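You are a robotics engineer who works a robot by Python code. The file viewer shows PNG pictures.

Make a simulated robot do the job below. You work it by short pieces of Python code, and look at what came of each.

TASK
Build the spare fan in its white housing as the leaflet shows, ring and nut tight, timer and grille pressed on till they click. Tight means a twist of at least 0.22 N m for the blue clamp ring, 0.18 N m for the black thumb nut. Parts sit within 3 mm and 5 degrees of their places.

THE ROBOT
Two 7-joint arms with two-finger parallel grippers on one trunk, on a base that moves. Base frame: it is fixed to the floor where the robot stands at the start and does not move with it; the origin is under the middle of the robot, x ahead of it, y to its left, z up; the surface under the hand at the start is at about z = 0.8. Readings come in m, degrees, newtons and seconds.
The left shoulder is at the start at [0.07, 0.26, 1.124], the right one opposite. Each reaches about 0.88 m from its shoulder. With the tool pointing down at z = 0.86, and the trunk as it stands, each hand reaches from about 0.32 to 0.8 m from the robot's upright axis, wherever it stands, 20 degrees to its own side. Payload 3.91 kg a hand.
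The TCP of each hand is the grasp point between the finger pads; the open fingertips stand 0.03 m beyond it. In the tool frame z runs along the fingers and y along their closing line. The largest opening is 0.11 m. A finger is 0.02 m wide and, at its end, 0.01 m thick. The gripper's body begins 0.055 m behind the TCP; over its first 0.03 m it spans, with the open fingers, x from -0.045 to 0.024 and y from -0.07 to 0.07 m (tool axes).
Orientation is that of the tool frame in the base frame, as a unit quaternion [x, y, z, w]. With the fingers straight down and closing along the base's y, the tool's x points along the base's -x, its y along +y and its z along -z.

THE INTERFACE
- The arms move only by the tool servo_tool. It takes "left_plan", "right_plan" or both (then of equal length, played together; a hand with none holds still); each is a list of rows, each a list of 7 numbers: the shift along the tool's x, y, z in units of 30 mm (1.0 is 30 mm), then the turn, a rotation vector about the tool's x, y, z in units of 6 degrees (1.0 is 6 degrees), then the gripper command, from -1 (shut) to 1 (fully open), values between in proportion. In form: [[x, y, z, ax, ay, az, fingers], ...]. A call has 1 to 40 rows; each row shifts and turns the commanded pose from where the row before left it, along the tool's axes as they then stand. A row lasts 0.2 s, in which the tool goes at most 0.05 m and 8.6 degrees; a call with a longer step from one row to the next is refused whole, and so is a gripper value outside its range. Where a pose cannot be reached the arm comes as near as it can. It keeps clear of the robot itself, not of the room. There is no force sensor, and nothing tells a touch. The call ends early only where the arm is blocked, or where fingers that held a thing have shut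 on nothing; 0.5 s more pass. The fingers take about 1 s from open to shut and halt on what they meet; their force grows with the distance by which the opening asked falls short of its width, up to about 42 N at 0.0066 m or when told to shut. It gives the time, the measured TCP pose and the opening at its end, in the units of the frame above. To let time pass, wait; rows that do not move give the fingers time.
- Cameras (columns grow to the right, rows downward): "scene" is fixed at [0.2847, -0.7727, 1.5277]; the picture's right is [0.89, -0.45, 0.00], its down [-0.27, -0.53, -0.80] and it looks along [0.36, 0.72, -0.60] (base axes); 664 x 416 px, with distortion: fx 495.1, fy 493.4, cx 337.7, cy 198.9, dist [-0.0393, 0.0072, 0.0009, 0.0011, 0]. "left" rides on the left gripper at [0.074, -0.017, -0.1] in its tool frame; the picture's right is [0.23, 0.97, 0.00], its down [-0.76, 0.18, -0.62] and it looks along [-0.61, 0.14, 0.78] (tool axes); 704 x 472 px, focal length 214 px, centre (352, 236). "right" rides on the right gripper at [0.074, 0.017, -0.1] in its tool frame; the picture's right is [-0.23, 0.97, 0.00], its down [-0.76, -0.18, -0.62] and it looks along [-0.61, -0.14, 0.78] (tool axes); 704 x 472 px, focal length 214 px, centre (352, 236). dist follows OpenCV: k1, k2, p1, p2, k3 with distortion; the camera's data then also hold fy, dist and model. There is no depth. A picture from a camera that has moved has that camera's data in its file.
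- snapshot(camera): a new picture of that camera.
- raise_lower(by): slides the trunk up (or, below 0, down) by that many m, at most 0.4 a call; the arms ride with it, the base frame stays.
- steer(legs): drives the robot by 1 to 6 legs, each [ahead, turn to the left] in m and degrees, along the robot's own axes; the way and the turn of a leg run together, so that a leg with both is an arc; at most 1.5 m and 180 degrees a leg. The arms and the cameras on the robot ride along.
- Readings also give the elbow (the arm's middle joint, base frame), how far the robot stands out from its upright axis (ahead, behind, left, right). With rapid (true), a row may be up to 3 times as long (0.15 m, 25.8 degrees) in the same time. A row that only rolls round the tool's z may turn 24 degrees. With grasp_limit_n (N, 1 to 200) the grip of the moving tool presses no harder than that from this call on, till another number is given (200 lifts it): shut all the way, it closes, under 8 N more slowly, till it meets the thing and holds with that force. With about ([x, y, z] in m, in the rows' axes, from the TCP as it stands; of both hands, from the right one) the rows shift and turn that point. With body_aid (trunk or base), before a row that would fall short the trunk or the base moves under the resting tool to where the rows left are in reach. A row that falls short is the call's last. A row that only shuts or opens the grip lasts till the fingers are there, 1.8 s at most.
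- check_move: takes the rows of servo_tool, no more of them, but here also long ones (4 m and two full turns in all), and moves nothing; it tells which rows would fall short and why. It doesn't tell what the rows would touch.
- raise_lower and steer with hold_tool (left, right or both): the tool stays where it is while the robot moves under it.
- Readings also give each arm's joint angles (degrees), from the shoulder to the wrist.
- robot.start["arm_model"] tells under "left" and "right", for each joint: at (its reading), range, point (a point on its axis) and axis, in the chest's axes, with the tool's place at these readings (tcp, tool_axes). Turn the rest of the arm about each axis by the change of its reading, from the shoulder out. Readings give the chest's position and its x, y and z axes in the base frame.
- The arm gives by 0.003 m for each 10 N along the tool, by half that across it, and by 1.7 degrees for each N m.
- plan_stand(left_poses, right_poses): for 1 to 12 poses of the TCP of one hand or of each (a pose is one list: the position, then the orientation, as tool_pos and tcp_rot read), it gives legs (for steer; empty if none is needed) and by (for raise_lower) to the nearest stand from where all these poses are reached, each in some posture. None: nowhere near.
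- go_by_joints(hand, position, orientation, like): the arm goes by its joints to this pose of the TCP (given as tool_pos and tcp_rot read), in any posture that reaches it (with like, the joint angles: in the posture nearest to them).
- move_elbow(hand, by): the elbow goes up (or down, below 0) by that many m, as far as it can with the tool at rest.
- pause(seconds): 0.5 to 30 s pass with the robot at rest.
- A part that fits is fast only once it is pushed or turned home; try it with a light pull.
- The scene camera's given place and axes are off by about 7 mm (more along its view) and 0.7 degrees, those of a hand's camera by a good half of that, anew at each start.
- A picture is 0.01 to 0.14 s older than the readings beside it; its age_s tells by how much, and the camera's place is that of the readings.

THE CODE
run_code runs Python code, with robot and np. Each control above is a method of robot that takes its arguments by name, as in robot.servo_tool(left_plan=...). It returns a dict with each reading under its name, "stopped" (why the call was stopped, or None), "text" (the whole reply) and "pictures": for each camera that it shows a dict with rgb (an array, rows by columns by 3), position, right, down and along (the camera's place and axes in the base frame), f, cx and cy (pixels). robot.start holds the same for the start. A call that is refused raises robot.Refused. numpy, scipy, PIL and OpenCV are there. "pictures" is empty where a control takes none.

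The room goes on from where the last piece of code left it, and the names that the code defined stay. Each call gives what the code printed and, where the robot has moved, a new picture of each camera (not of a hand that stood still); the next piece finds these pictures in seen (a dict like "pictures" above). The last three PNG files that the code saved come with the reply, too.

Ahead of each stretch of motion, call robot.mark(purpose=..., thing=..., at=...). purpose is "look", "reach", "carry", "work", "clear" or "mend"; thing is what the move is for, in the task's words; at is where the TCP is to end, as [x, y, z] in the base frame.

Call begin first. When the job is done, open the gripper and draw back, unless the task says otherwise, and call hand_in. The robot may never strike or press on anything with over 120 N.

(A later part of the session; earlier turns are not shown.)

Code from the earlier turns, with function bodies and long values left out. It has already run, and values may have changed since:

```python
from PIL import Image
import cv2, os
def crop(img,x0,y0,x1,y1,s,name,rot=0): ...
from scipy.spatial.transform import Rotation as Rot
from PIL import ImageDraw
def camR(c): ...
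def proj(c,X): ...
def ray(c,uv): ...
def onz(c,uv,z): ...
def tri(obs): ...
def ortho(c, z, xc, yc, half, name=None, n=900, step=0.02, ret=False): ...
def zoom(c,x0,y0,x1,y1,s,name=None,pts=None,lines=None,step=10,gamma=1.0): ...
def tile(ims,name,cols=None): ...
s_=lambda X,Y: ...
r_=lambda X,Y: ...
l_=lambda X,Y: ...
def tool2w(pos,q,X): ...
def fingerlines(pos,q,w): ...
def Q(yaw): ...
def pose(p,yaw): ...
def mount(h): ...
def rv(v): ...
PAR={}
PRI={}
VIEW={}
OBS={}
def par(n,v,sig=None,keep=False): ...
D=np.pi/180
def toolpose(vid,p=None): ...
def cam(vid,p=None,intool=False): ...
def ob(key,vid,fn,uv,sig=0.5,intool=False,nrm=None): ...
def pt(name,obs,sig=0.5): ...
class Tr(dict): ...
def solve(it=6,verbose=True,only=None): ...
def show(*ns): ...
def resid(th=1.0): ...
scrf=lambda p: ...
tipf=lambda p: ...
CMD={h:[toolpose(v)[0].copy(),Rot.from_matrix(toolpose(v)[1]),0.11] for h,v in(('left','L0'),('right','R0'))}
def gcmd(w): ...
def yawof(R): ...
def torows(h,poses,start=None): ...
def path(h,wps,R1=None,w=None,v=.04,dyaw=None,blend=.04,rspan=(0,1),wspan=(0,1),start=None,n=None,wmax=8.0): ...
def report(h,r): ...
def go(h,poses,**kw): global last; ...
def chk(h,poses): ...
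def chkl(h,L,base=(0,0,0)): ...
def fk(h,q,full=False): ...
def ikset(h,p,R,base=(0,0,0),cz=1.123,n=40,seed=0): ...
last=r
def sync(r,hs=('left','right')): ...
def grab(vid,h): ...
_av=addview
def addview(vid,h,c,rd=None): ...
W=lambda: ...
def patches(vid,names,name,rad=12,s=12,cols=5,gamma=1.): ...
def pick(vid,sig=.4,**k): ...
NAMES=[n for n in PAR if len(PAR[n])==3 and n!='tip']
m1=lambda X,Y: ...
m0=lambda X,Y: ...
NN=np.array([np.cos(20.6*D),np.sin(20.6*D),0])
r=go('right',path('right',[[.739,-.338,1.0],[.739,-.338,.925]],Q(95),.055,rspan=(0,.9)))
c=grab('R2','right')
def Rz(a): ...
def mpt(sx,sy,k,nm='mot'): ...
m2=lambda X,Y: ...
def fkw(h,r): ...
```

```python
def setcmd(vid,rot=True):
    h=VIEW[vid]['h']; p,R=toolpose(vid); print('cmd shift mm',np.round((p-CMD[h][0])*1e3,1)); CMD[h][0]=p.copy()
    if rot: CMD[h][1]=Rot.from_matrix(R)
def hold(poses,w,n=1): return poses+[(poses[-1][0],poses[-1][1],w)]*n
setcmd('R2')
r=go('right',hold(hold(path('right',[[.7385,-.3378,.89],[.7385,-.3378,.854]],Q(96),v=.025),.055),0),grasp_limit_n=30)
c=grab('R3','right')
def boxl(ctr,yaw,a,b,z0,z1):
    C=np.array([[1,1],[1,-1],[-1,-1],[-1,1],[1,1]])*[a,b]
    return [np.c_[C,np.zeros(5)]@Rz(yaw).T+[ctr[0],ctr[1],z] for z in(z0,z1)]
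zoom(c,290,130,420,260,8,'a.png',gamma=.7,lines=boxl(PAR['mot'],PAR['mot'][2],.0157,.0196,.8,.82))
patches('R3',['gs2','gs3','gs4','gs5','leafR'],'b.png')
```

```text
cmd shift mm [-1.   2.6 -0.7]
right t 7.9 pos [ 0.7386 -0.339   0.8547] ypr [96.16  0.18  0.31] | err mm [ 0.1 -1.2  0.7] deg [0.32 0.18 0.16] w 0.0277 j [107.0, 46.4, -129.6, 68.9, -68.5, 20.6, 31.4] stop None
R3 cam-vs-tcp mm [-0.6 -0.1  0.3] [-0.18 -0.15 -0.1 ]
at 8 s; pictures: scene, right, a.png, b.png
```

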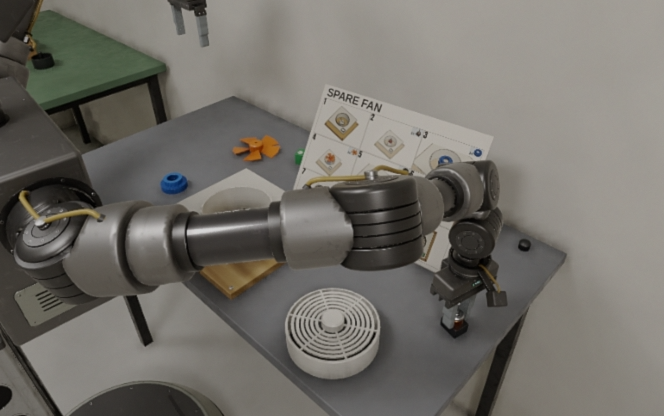

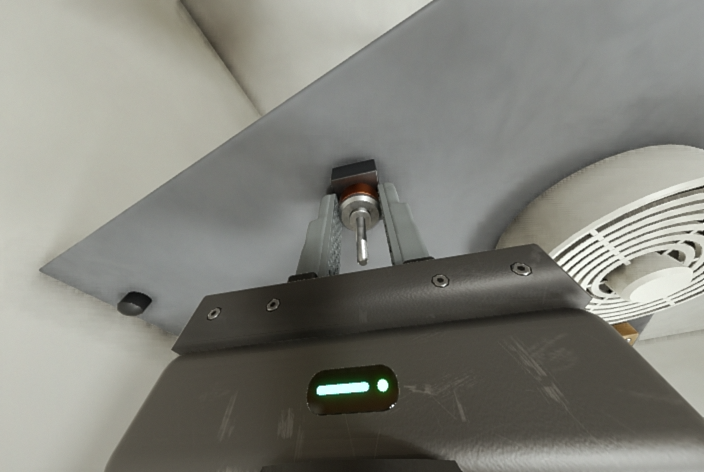

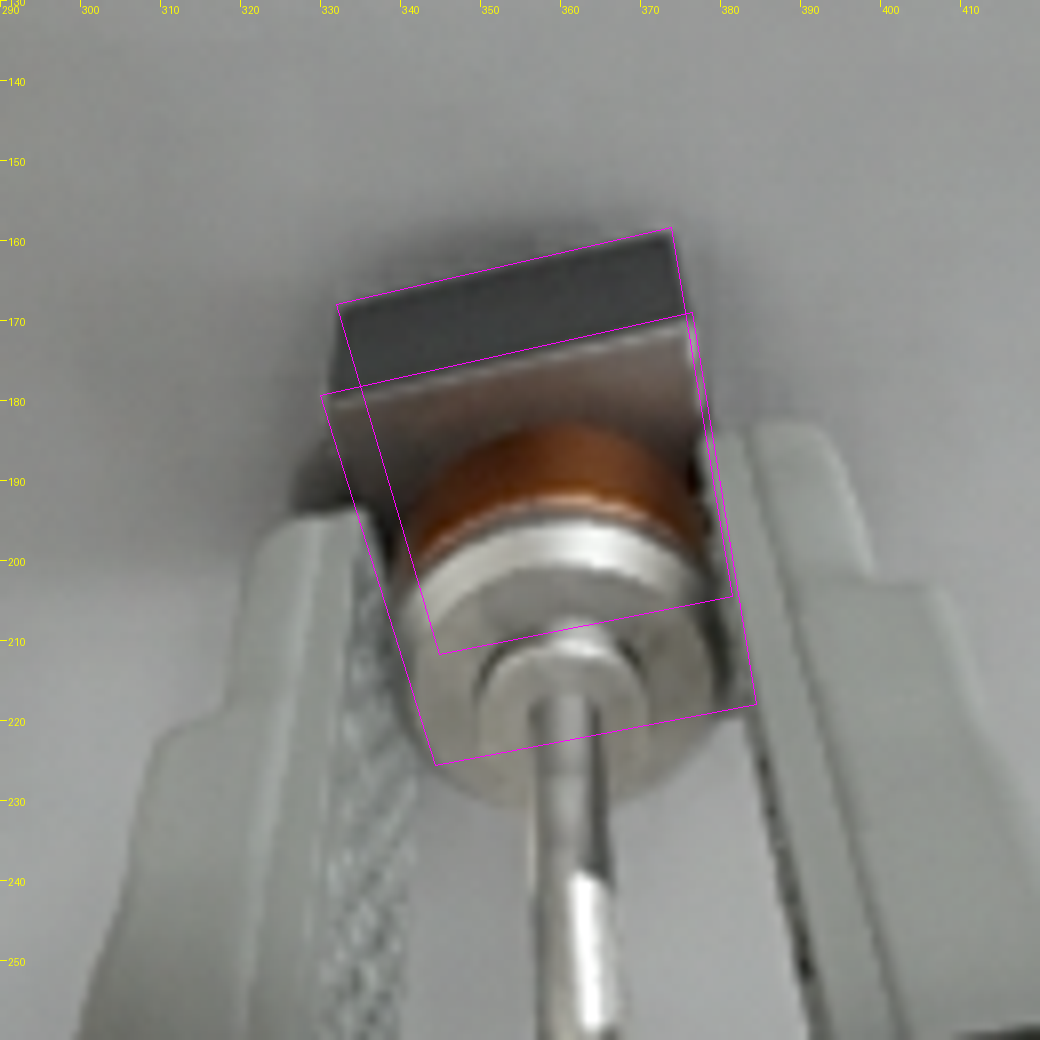

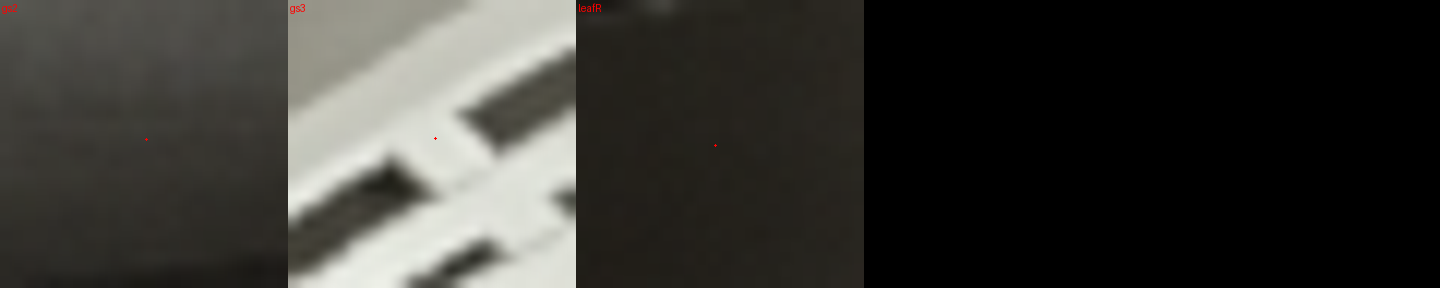

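```python
robot.mark(purpose='carry',thing='motor',at=[.465,.089,.88])
ps=path('right',[[.7385,-.3378,.975],[.465,.089,.975],[.465,.089,.955]],Q(110.5),rspan=(.2,.9),blend=.06)
chk('right',ps)
r=go('right',ps)
c=grab('R4','right')
zoom(c,290,110,420,240,8,'a.png',gamma=1.2,lines=boxl([.465,.089],20.5*D,.016,.02,.845,.845))
patches('R4',NAMES,'b.png')
```

```text
18 rows: every row is in reach
right t 12.0 pos [0.4675 0.0867 0.9533] ypr [110.62   0.09   0.07] | err mm [ 2.5 -2.3 -1.7] deg [0.07 0.09 0.12] w 0.0277 j [117.9, 4.7, -106.2, 113.4, -66.2, 20.2, 103.6] stop None
R4 cam-vs-tcp mm [-1.2  1.4  0.9] [-0.02  0.08 -0.19]
at 12 s; pictures: scene, right, a.png, b.png
```

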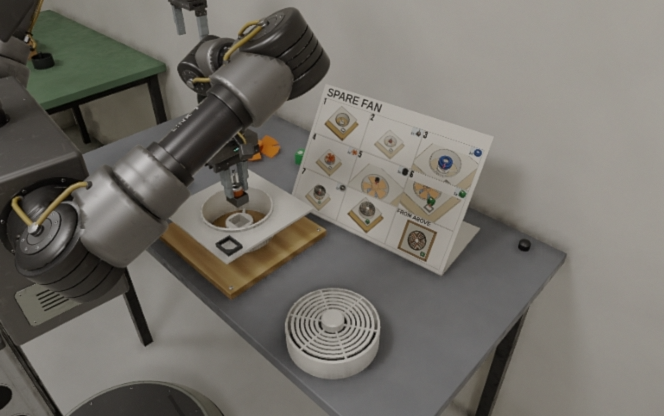

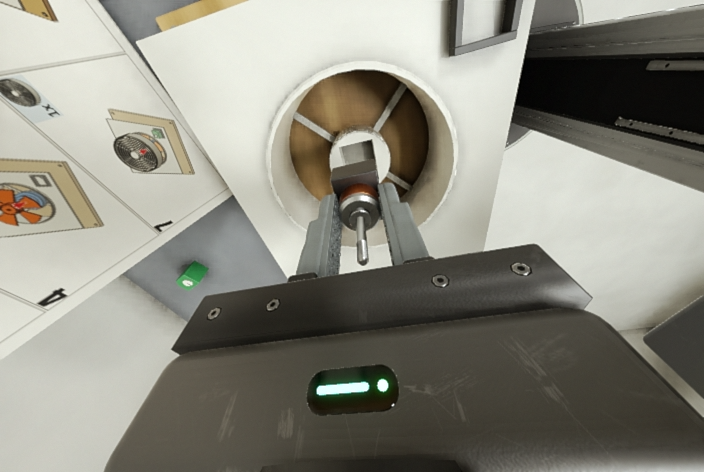

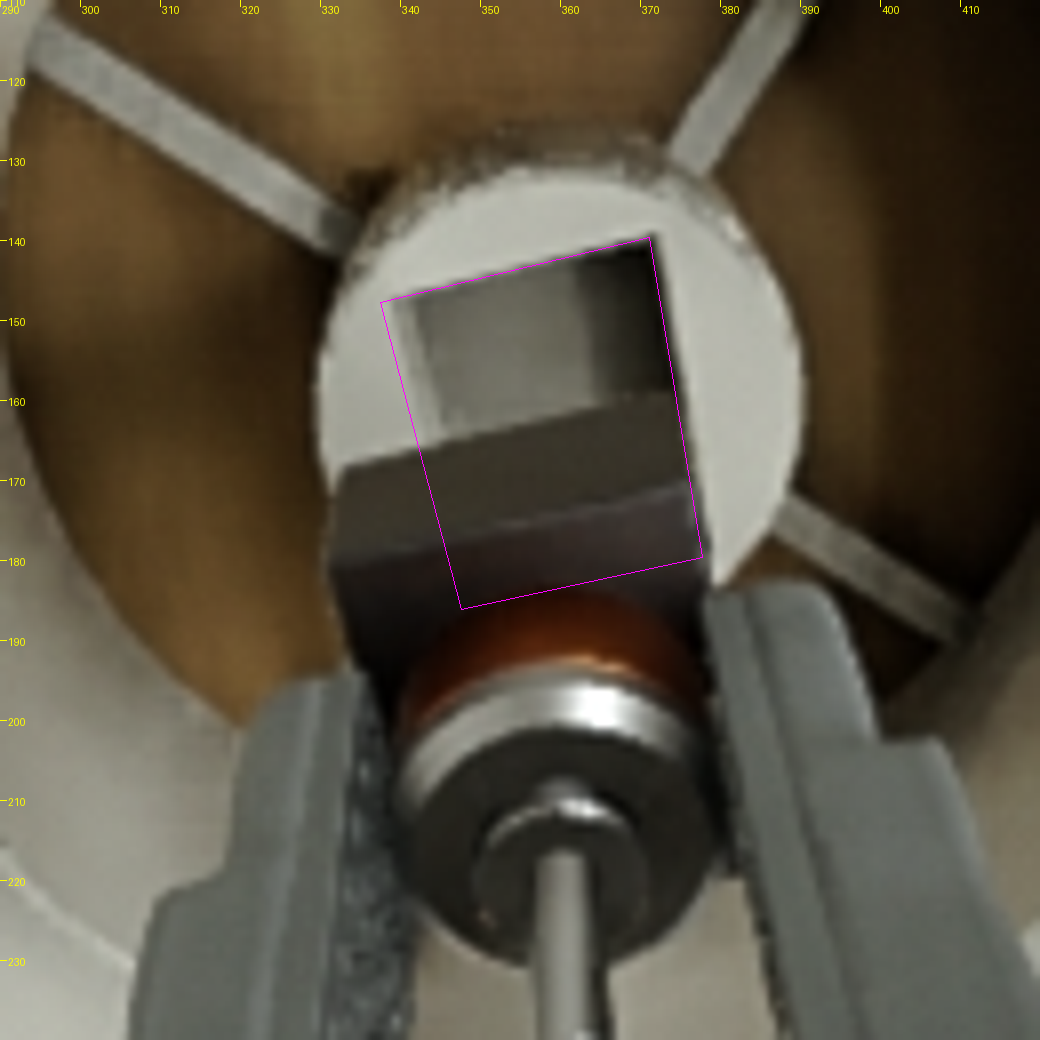

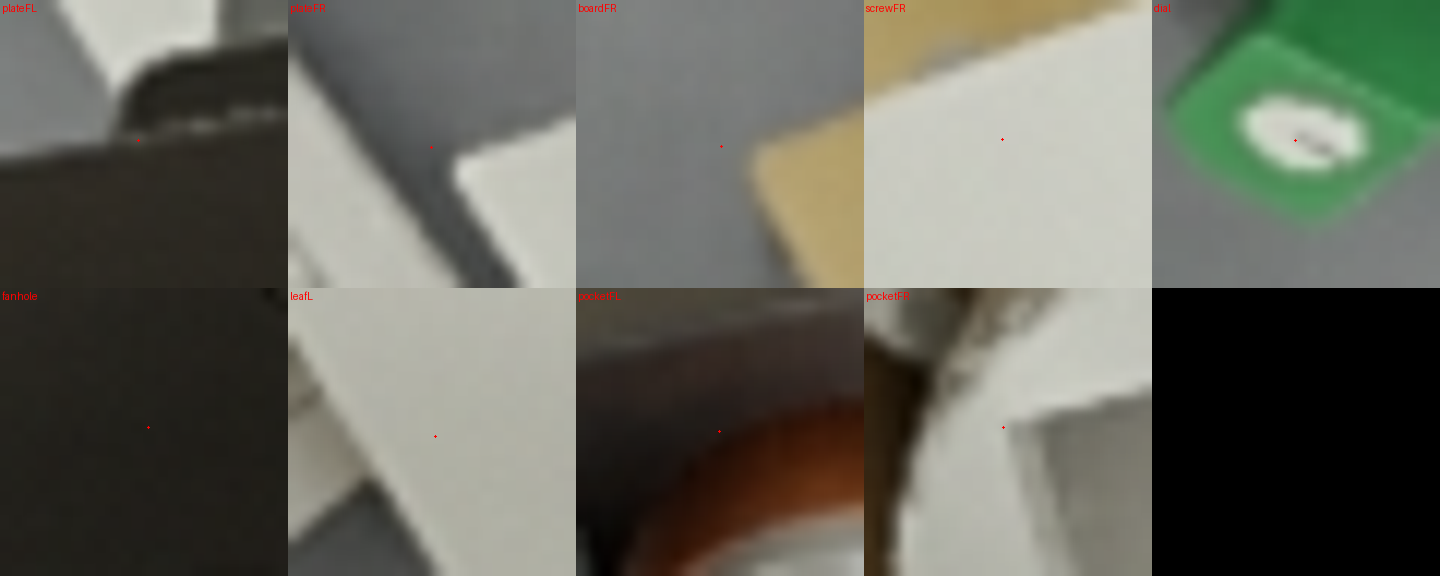

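```python
from scipy.ndimage import map_coordinates, gaussian_filter
par('H',[.465,.089,20.5*D]); par('pock',[.016,.02]); par('boss',[.03,.845]); par('plate',[.118,.876]); par('rim',[.075,.079,.884])
def hp(p,x,y,z): 
    x,y,z=np.broadcast_arrays(x,y,z); return np.stack([x,y,z],-1)@Rz(p['H'][2]).T+[p['H'][0],p['H'][1],0]
def repoint(n,f):
    for k in [k for k in OBS if k[0]==n]:
        fn,sig=OBS[k]; cl=dict(zip(fn.__code__.co_freevars,[c.cell_contents for c in fn.__closure__])); ob(n,k[1],f,cl['uv'],sig)
    PAR.pop(n,None); FN[n]=f
FN={}
pk=lambda sx,sy:(lambda p:hp(p,sx*p['pock'][0],sy*p['pock'][1],p['boss'][1]))
plc=lambda sx,sy:(lambda p:hp(p,sx*p['plate'][0],sy*p['plate'][0],p['plate'][1]))
pick('R4',dial=(1303,133),boardFR=(748,155),plateFR=(451,176))
repoint('pocketFL',pk(1,1));repoint('pocketFR',pk(1,-1));repoint('plateFL',plc(1,1));repoint('plateFR',plc(1,-1))
NAMES=[n for n in NAMES if n in PAR]
m4=lambda X,Y:(290+X/8,110+Y/8); m3=lambda X,Y:(290+X/8,130+Y/8)
ob('pocketFR','R4',pk(1,-1),m4(386,301),.3); ob('pocketNR','R4',pk(-1,-1),m4(656,233),.3); ob('pocketNR','L0',pk(-1,-1),l_(212,11),.5)
ob('pocketNL','S0',pk(-1,1),s_(470,540),.5); ob('plateNL','S0',plc(-1,1),s_(66,484),.5); ob('plateNR','S0',plc(-1,-1),s_(462,799),.5)
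EDG={}
def edges(key,vid,fn,t,pol=0,rng=2.5,mask=None,sig=.6,intool=False,th=3,ch=None,closed=False):
    c=cam(vid,intool=intool); t=np.asarray(t,float); uv=proj(c,fn(PAR,t)); tg=proj(c,fn(PAR,t+1e-4))-uv; tg/=np.linalg.norm(tg,axis=1)[:,None]; nr=np.c_[tg[:,1],-tg[:,0]]
    I=c['rgb'].astype(float); G=I.mean(2) if ch is None else I@np.array(ch); G=gaussian_filter(G,.5); s=np.arange(-rng,rng+.01,.1)
    prof=lambda o:sum(map_coordinates(G,[(uv[:,1,None]+nr[:,1,None]*(s+o)+k*tg[:,1,None]-.5),(uv[:,0,None]+nr[:,0,None]*(s+o)+k*tg[:,0,None]-.5)],order=3,mode='nearest') for k in(-1,0,1))/3
    g=prof(.5)-prof(-.5); g=np.abs(g) if pol==0 else g*pol; i=g.argmax(1); e=uv+nr*s[i,None]
    ok=(g.max(1)>th)&(i>0)&(i<len(s)-1)&(e[:,0]>3)&(e[:,1]>3)&(e[:,0]<G.shape[1]-3)&(e[:,1]<G.shape[0]-3)
    if mask is not None: ok&=mask(e[:,0],e[:,1])
    EDG[(key,vid)]=e[ok]; tt=t[ok]
    if ok.sum(): ob(key,vid,lambda p:fn(p,tt),e[ok],sig,intool,nr[ok])
    else: OBS.pop((key,vid),None)
    return ok.sum()
def showedges(vid,x0,y0,x1,y1,s,name=None,lines=None,gamma=1.,intool=False):
    im=zoom(cam(vid,intool=intool),x0,y0,x1,y1,s,lines=lines,step=20,gamma=gamma); d=ImageDraw.Draw(im)
    for (k,v),E in EDG.items():
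        if v==vid and (k,v) in OBS:
            for a,b in E: q,r=(a-x0)*s,(b-y0)*s; d.ellipse([q-1.5,r-1.5,q+1.5,r+1.5],fill=(255,0,0))
    if name: im.save(name)
    return im
circ=lambda r,z:(lambda p,t:hp(p,r(p)*np.cos(t),r(p)*np.sin(t),z(p)))
bossf=circ(lambda p:p['boss'][0],lambda p:p['boss'][1]); rimi=circ(lambda p:p['rim'][0],lambda p:p['rim'][2]); rimo=circ(lambda p:p['rim'][1],lambda p:p['rim'][2])
seg=lambda A,B:(lambda p,t:A(p)[None]*(1-t[:,None])+B(p)[None]*t[:,None])
TA=np.linspace(0,2*np.pi,60,endpoint=False); TC=np.linspace(0,2*np.pi,100); TL=np.linspace(.04,.96,20)
# motor in hand (tool frame): x,y,z of the bottom centre, rotvec
par('mh',[0,0,.054,0,0,0],[.01,.0003,.01,.3*D,1*D,5*D])
def mh(sx,sy,k): return lambda p:p['mh'][:3]+rv(p['mh'][3:])@[-sy*p['motd'][1],-sx*p['motd'][0],0 if k is None else -p['motd'][k]]
for n,a,uv3,uv4 in[('mB0',(-1,-1,None),(674,231),(673,389)),('mC0',(1,-1,None),(338,309),(340,467)),('mB',(-1,-1,2),(693,320),(693,481)),('mC',(1,-1,2),(324,403),(325,564))]:
    ob(n,'R3',mpt(*a),m3(*uv3),.5); ob('h'+n,'R4',mh(*a),m4(*uv4),.3,True)
OBS[('mhz','R3')]=(lambda p:np.array([(toolpose('R3',p)[0][2]-p['mh'][2]-p['ztab'][0])/.0003]),1)
solve()
Hl=lambda:[bossf(PAR,TC),rimi(PAR,TC),rimo(PAR,TC),[plc(a,b)(PAR) for a,b in[(1,1),(1,-1),(-1,-1),(-1,1),(1,1)]],[pk(a,b)(PAR) for a,b in[(1,1),(1,-1),(-1,-1),(-1,1),(1,1)]]]
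resid(.6); show('m_right','v_R2','v_R3','v_R4','H','pock','boss','plate','mh','motd','ztab')
zoom(cam('R4'),240,0,550,280,4.5,'a.png',lines=Hl(),gamma=1.5)
zoom(cam('R4'),0,60,240,320,5).rotate(140,expand=True,resample=Image.BICUBIC).save('b.png')
```

```text
chi 0.43594620783694643 261
('plateNR', 'S0') [-0.8 -0.5]
m_right [-0.0052  0.002  -0.0001  0.0004  0.0025  0.0019] +- [0.0002 0.0004 0.0008 0.0019 0.0012 0.0009]
v_R2 [ 0.0002  0.0004  0.      0.0002 -0.      0.0001] +- [0.0004 0.0005 0.0007 0.0014 0.0013 0.0012]
v_R3 [ 0.     -0.0002 -0.0001 -0.     -0.     -0.    ] +- [0.0003 0.0004 0.0004 0.0012 0.0012 0.0012]
v_R4 [-0.     -0.      0.0003 -0.0002 -0.0003 -0.0001] +- [0.0004 0.0003 0.0004 0.0012 0.0012 0.001 ]
H [0.4641 0.0889 0.3607] +- [0.0004 0.0005 0.0016]
pock [0.0162 0.02  ] +- [0.0002 0.0002]
boss [0.03   0.8439] +- [1.    0.001]
plate [0.1179 0.8755] +- [0.0002 0.0009]
mh [-0.0013  0.0001  0.055  -0.0005  0.0148 -0.0021] +- [0.0005 0.0002 0.0012 0.0046 0.011  0.0067]
motd [0.0156 0.0196 0.0205 0.0403 0.081 ] +- [0.0001 0.0002 0.0005 0.0011 0.0008]
ztab [0.7996] +- [0.0011]
at 12 s; pictures: a.png, b.png
```

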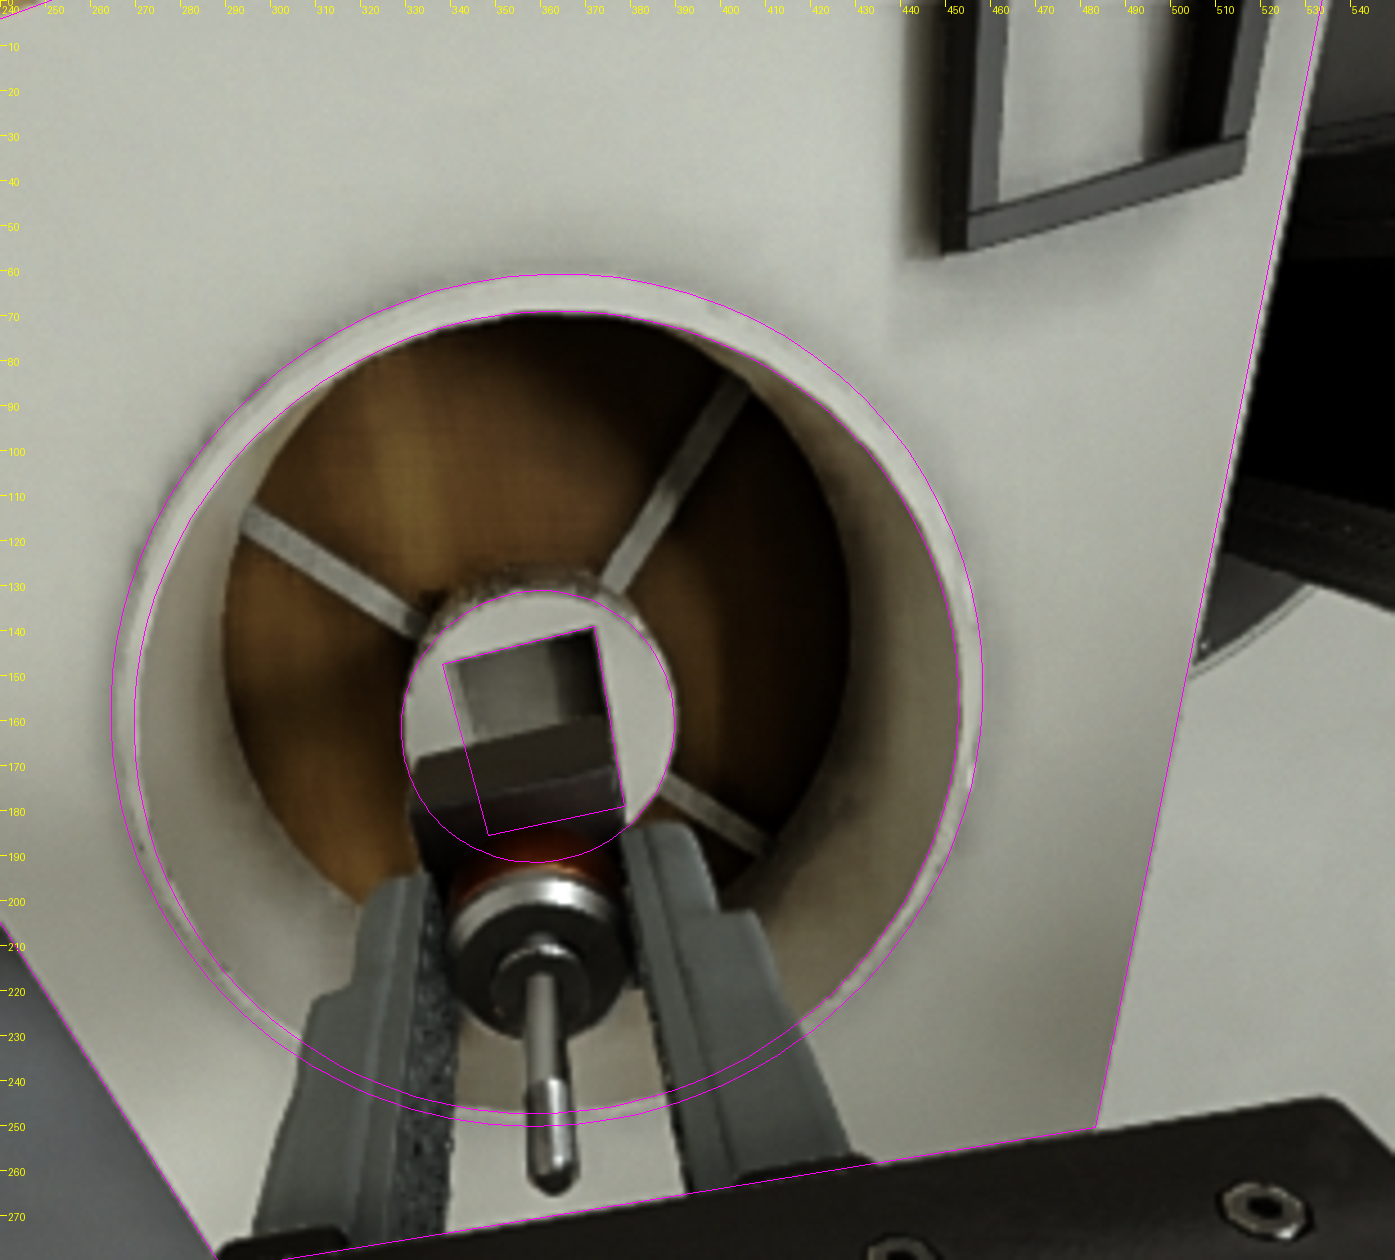

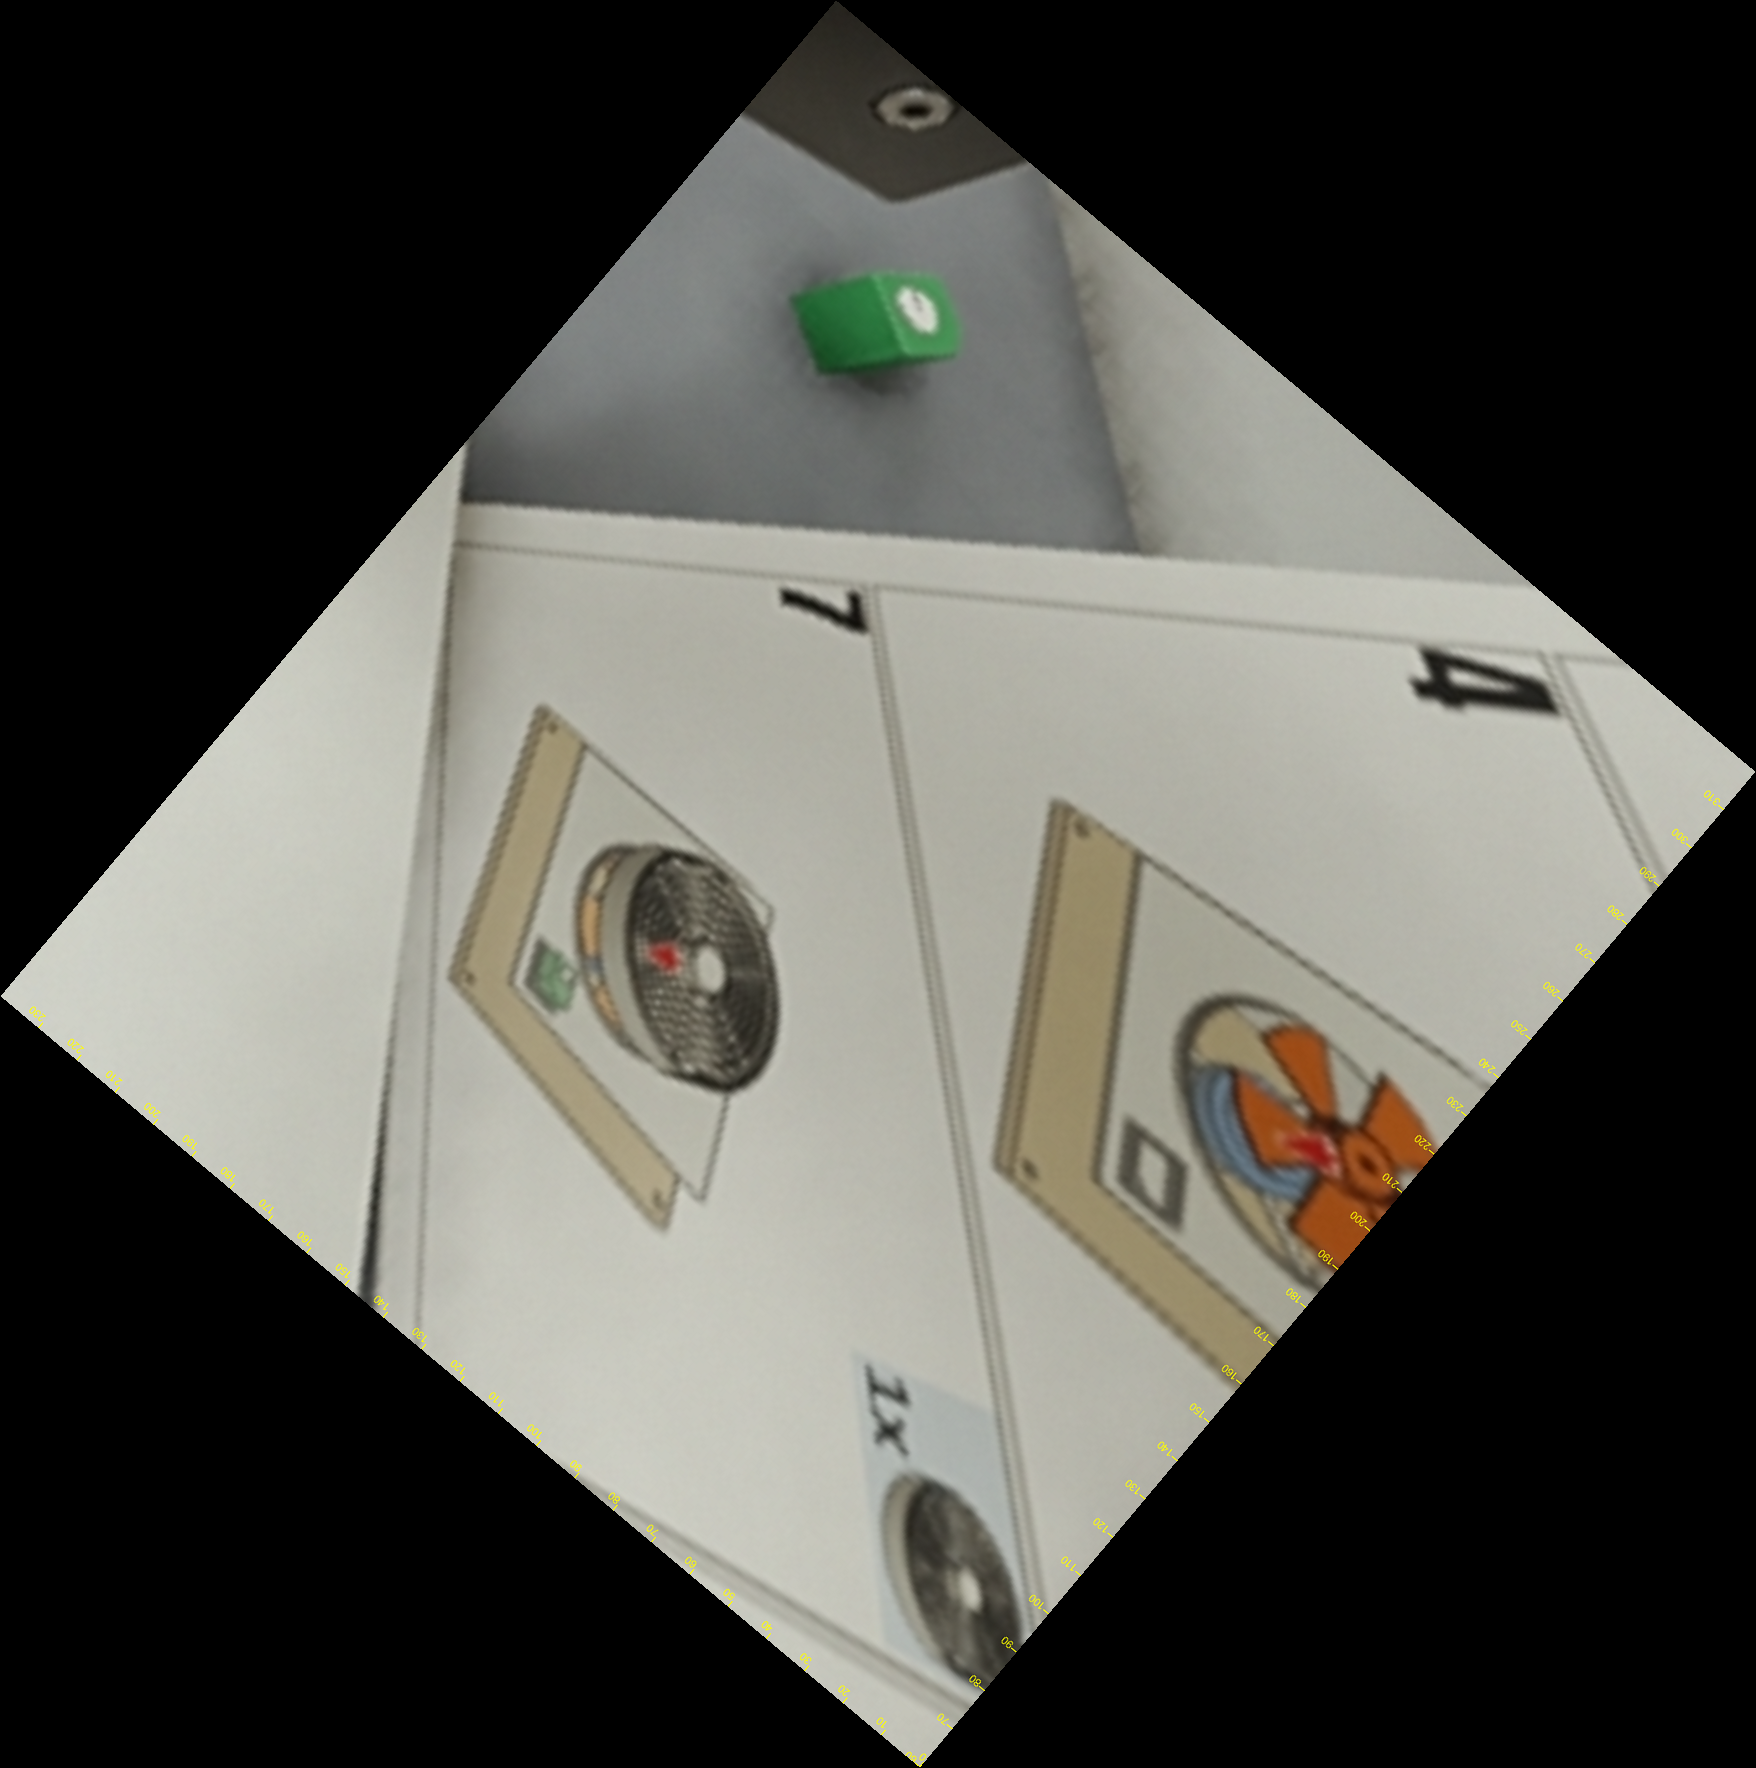

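```python
def addview(vid,h,c,rd=None):
    _av(vid,h,c,rd); V=VIEW[vid]
    if h!='scene': par('v_'+vid,np.zeros(6),[.001]*3+[.08*D]*3)
for v in('R3','R4'): PRI['v_'+v]=(np.zeros(6),np.array([.001]*3+[.08*D]*3))
ob('hmtop','R4',mh(0,0,4),(362.9,259.8),.4,True)
print(edges('rim','R4',rimi,TA,mask=lambda u,v:(v<225),rng=1.8),edges('boss','R4',bossf,TA[::2],mask=lambda u,v:(v<168)&(v>148),rng=1.5))
print(edges('pl1','R4',seg(plc(1,1),plc(1,-1)),TL,mask=lambda u,v:(v<270)&(v>200)),edges('pl2','R4',seg(plc(1,-1),plc(-1,-1)),TL),edges('pl3','R4',seg(plc(-1,-1),plc(-1,1)),TL,mask=lambda u,v:(v<140)))
for v in('R0','L0','R1'): print(edges('rim',v,rimi,TA,rng=1.5,th=8))
solve(); resid(.6); show('m_right','v_R2','v_R3','v_R4','H','pock','boss','plate','rim','mh','motd','ztab')
setcmd('R4')
yaw=90+PAR['H'][2]/D+PAR['mh'][5]/D; Rt=Q(yaw); tgt=np.r_[PAR['H'][:2],PAR['boss'][1]+.004]-Rt.apply(PAR['mh'][:3]); print(yaw,tgt)
r=go('right',path('right',[tgt+[0,0,.02],tgt],Rt,v=.02))
c=grab('R5','right')
zoom(c,300,125,410,215,10,'a.png',gamma=1.0)
zoom(c,300,125,410,215,10,'b.png',gamma=1.0,lines=Hl())
```

```text
43 6
8 6 7
24
30
14
chi 0.5231595057043238 401
('plateNR', 'S0') [-0.8 -0.7]
m_right [-0.0053  0.0021 -0.0001  0.0005  0.0026  0.0017] +- [0.0002 0.0004 0.0008 0.0016 0.0012 0.001 ]
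v_R2 [ 0.0002  0.0001 -0.      0.0003  0.0001  0.    ] +- [0.0006 0.0007 0.0007 0.0014 0.0013 0.0012]
v_R3 [ 0.     -0.0006  0.0003 -0.      0.     -0.    ] +- [0.0006 0.0007 0.0008 0.0014 0.0014 0.0014]
v_R4 [ 0.0001 -0.      0.0002  0.0002 -0.0008 -0.0001] +- [0.0006 0.0005 0.0006 0.0013 0.0012 0.0011]
H [0.4639 0.0888 0.3608] +- [0.0006 0.0005 0.0015]
pock [0.0161 0.0201] +- [0.0002 0.0002]
boss [0.0302 0.8444] +- [0.0003 0.0011]
plate [0.118  0.8761] +- [0.0002 0.001 ]
rim [0.0747 0.079  0.8842] +- [0.0002 1.     0.001 ]
mh [-0.0016  0.      0.0557 -0.0008  0.0045 -0.0027] +- [0.0005 0.0002 0.0012 0.0031 0.009  0.0068]
motd [0.0157 0.0196 0.0209 0.0404 0.0805] +- [0.0001 0.0002 0.0005 0.0011 0.0008]
ztab [0.7994] +- [0.0011]
cmd shift mm [ 2.6 -2.3 -1.5]
110.51749299965854 [0.4645 0.0873 0.9041]
right t 13.3 pos [0.4629 0.0867 0.9048] ypr [110.62   0.09   0.07] | err mm [-1.6 -0.6  0.7] deg [0.07 0.09 0.1 ] w 0.0277 j [112.3, 3.4, -108.8, 113.9, -65.2, 13.6, 104.4] stop None
R5 cam-vs-tcp mm [-0.   0.5  1.4] [-0.06  0.01 -0.17]
at 13 s; pictures: scene, right, a.png, b.png
```

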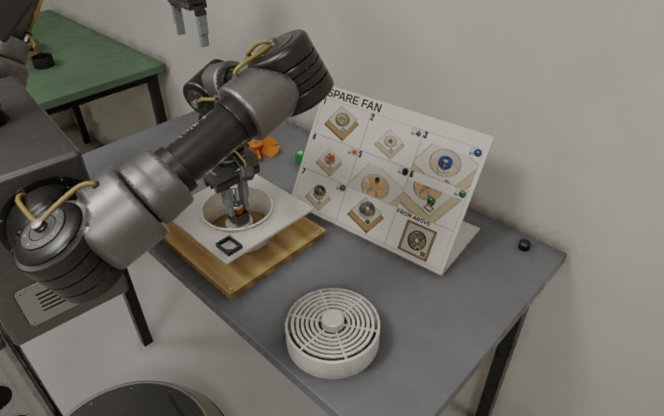

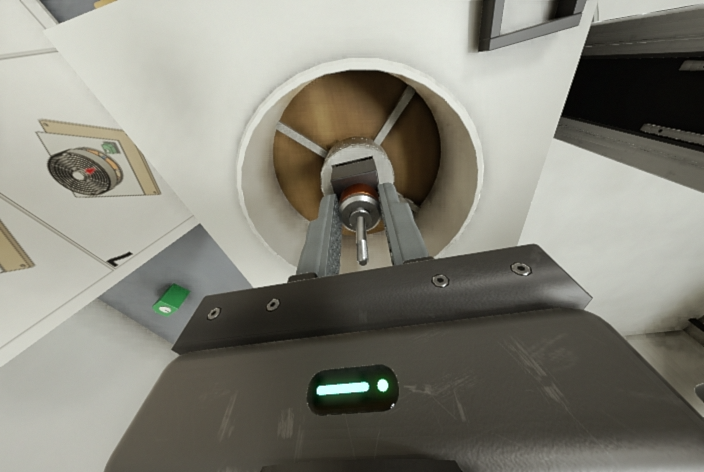

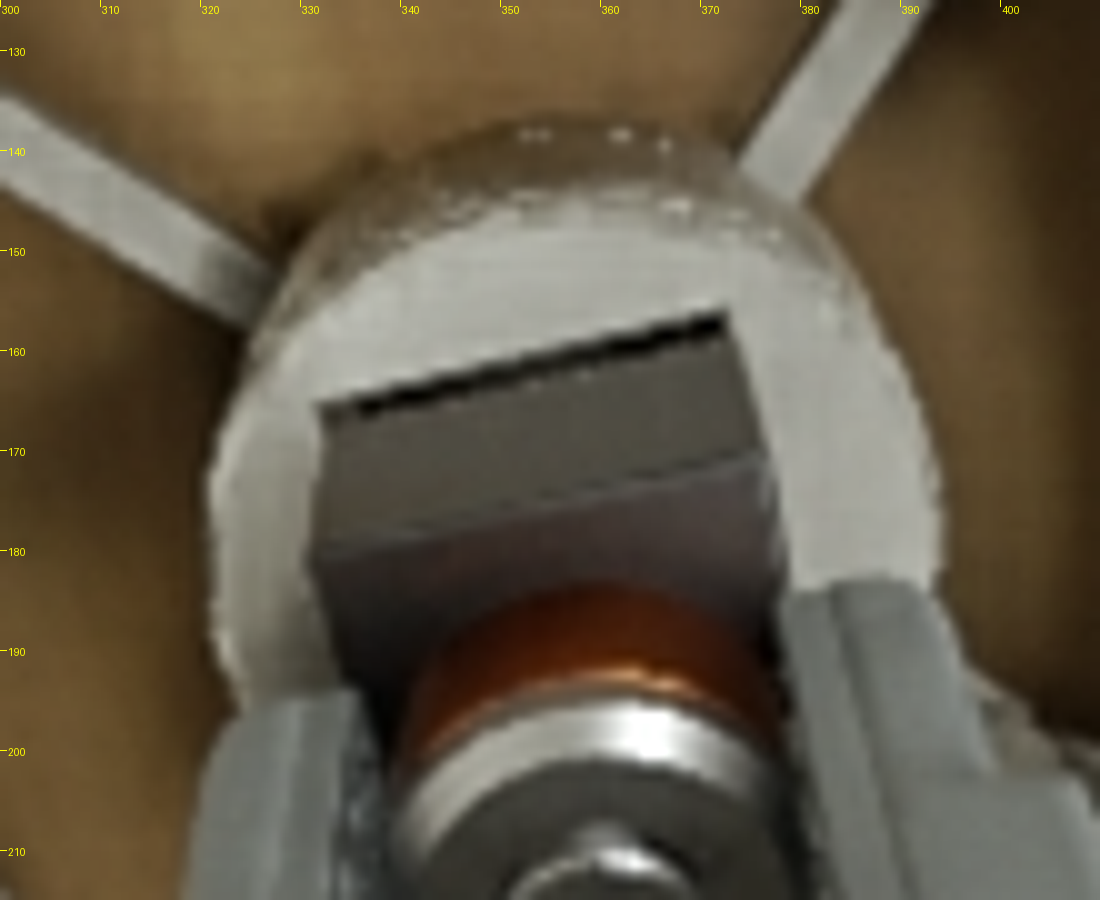

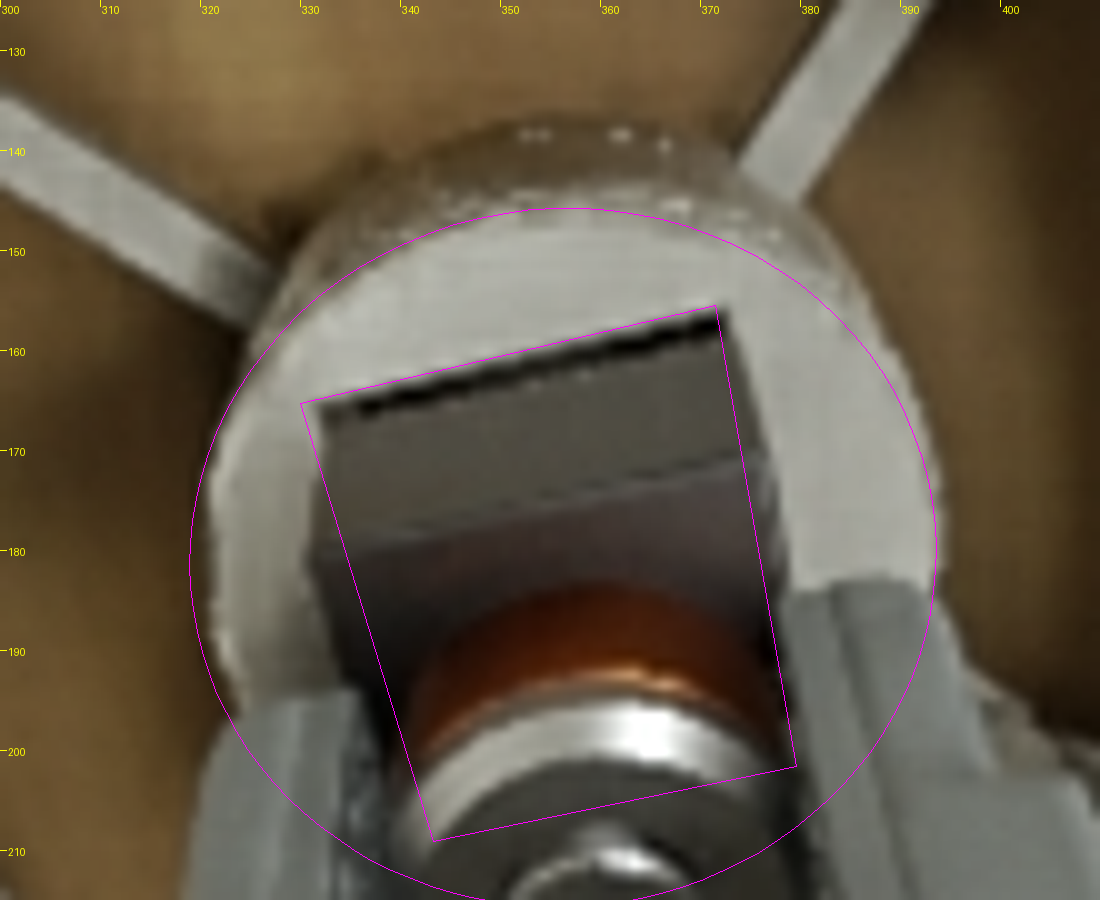

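```python
ob('pocketFR','R5',pk(1,-1),(331.5,165.3),.3); ob('pocketNR','R5',pk(-1,-1),(372.7,155.8),.3)
solve(3,only=['v_R5'])
print(edges('rim','R5',rimi,TA,mask=lambda u,v:(v<245),rng=2),edges('pl2','R5',seg(plc(1,-1),plc(-1,-1)),TL),edges('pl3','R5',seg(plc(-1,-1),plc(-1,1)),TL,mask=lambda u,v:(v<130)&(v>30)),edges('pl1','R5',seg(plc(1,1),plc(1,-1)),TL,mask=lambda u,v:(v<280)&(v>230)))
solve(); resid(.6); show('v_R5','H','pock','boss','mh','motd')
p,R=toolpose('R5'); print(p,CMD['right'][0],yawof(Rot.from_matrix(R)),'bottom rel pocket mm',(p+R@PAR['mh'][:3]-np.r_[PAR['H'][:2],PAR['boss'][1]])*1e3)
```

```text
chi 0.42918728203597845 4
38 3 4 5
chi 0.5161411151399952 455
('plateNR', 'S0') [-0.7 -0.7]
v_R5 [ 0.0008 -0.      0.0001  0.0005 -0.0004 -0.0004] +- [0.0005 0.0005 0.0005 0.0012 0.0012 0.0011]
H [0.4637 0.0888 0.3609] +- [0.0005 0.0005 0.0014]
pock [0.0161 0.0201] +- [0.0001 0.0002]
boss [0.0302 0.8444] +- [0.0003 0.001 ]
mh [-0.0016  0.      0.0555 -0.0008  0.0045 -0.0028] +- [0.0005 0.0002 0.0012 0.0031 0.009  0.0068]
motd [0.0157 0.0196 0.0209 0.0404 0.0805] +- [0.0001 0.0002 0.0005 0.0011 0.0008]
[0.4637 0.0869 0.9056] [0.4645 0.0873 0.9041] [110.5116   0.0781   0.0637] bottom rel pocket mm [-0.6105 -0.3122  5.6634]
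at 13 s; pictures: none, as the robot has not moved
```

```python
def fitview(vid,full=False,vmax=None):
    h=VIEW[vid]['h']; ct=cam(vid,intool=True); w=VIEW[vid]['w']/2
    M=np.ones(ct['rgb'].shape[:2],np.uint8)
    for s in(-1,1):
        B=np.array([[x,s*y,z] for x in(-.012,.012) for y,z in((w-.001,.032),(w+.012,.032),(w-.001,-.06),(w+.025,-.06),(w+.017,0.005))])
        cv2.fillConvexPoly(M,cv2.convexHull(proj(ct,B).astype(np.int32)),0)
    a,b=proj(ct,[[.026,-.08,-.053],[.026,.08,-.053]]); cv2.fillPoly(M,[np.array([a,b,[704,400],[704,472],[0,472],[0,400]],np.int32)],0)
    if HELD.get(h) is not None: cv2.fillConvexPoly(M,cv2.convexHull(proj(ct,HELD[h]).astype(np.int32)),0)
    mk=lambda u,v:M[np.clip(v.astype(int),0,471),np.clip(u.astype(int),0,703)]>0
    VIEW[vid]['mk']=mk
    for rg in(5,2.5,1.5):
        n=edges('rim',vid,rimi,TA,pol=-1,mask=mk,rng=rg,th=5); solve(3,False,only=['v_'+vid])
    if full: solve()
    p,R=toolpose(vid); f,s=OBS[('rim',vid)]
    print(vid,'n',n,'rms %.2f'%(np.sqrt((f(PAR)**2).mean())*s),'tool',p,'minus cmd mm',np.round((p-CMD[h][0])*1e3,1),'ypr',np.round(yawof(Rot.from_matrix(R)),2))
    return p,R
HELD={'right':np.array([[x,y,z] for x in(-.02,.02) for y in(-.017,.017) for z in(-.03,.056)])}
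fitview('R5'); showedges('R5',200,30,520,290,3,'b.png')
```

```text
R5 n 40 rms 0.29 tool [0.4637 0.0869 0.9056] minus cmd mm [-0.8 -0.3  1.6] ypr [110.51   0.08   0.07]
at 13 s; pictures: b.png
```

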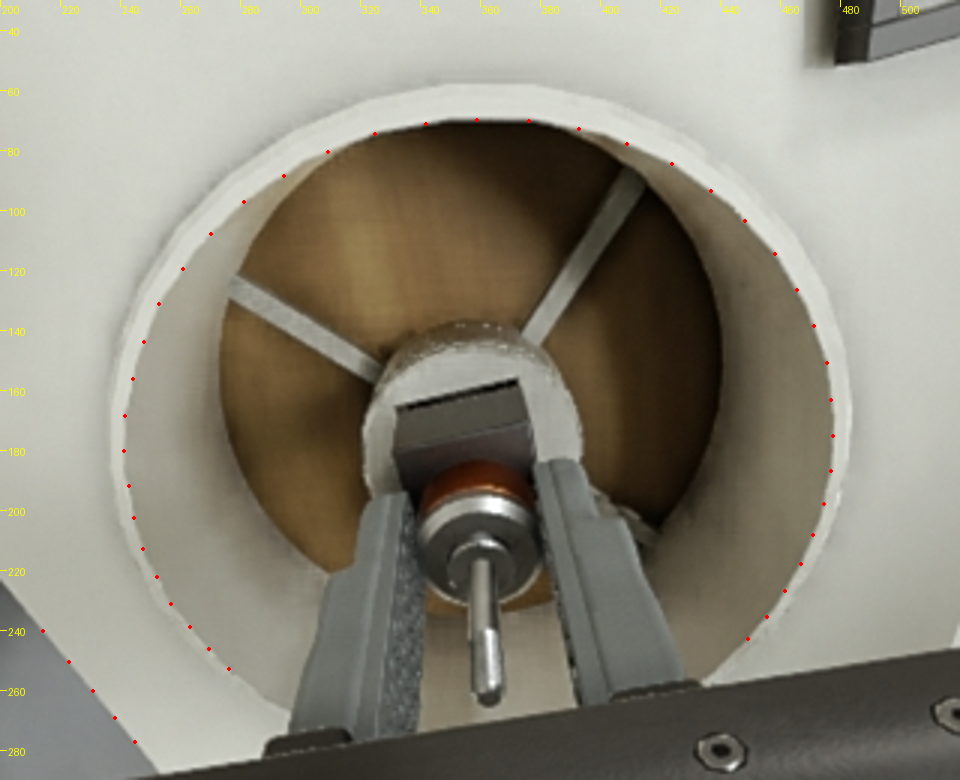

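```python
setcmd('R5'); p0=CMD['right'][0]+[.0006,.0003,0]
r=go('right',path('right',[p0-[0,0,.002],p0-[0,0,.0105]],Q(110.5),v=.004))
grab('R6','right'); p,R=fitview('R6')
if p[2]-CMD['right'][0][2]<.002:
    r=go('right',path('right',[p0-[0,0,.0255]],v=.006))
    grab('R7','right'); p,R=fitview('R7')
tile([zoom(cam(v),300,125,410,275,6) for v in('R6','R7') if v in VIEW],'a.png')
```

```text
cmd shift mm [-0.8 -0.3  1.6]
right t 14.4 pos [0.4637 0.0883 0.894 ] ypr [110.62   0.09   0.07] | err mm [-0.6  1.1 -1.1] deg [0.07 0.09 0.12] w 0.0277 j [111.0, 3.1, -109.6, 113.5, -65.0, 12.3, 104.0] stop None
R6 cam-vs-tcp mm [-0.8 -0.5  0.8] [-0.   -0.04 -0.08]
R6 n 38 rms 0.33 tool [0.4645 0.0874 0.8949] minus cmd mm [ 0.2  0.2 -0.3] ypr [110.58   0.09   0.06]
right t 15.5 pos [0.4643 0.0879 0.8797] ypr [110.62   0.09   0.07] | err mm [-0.   0.7 -0.4] deg [0.07 0.09 0.12] w 0.0277 j [110.0, 2.6, -111.4, 113.2, -63.5, 10.6, 104.0] stop None
R7 cam-vs-tcp mm [-0.7  1.   1. ] [-0.09 -0.05 -0.11]
R7 n 35 rms 0.35 tool [0.4645 0.0874 0.8805] minus cmd mm [0.2 0.2 0.3] ypr [110.56   0.07   0.04]
at 16 s; pictures: scene, right, a.png
```

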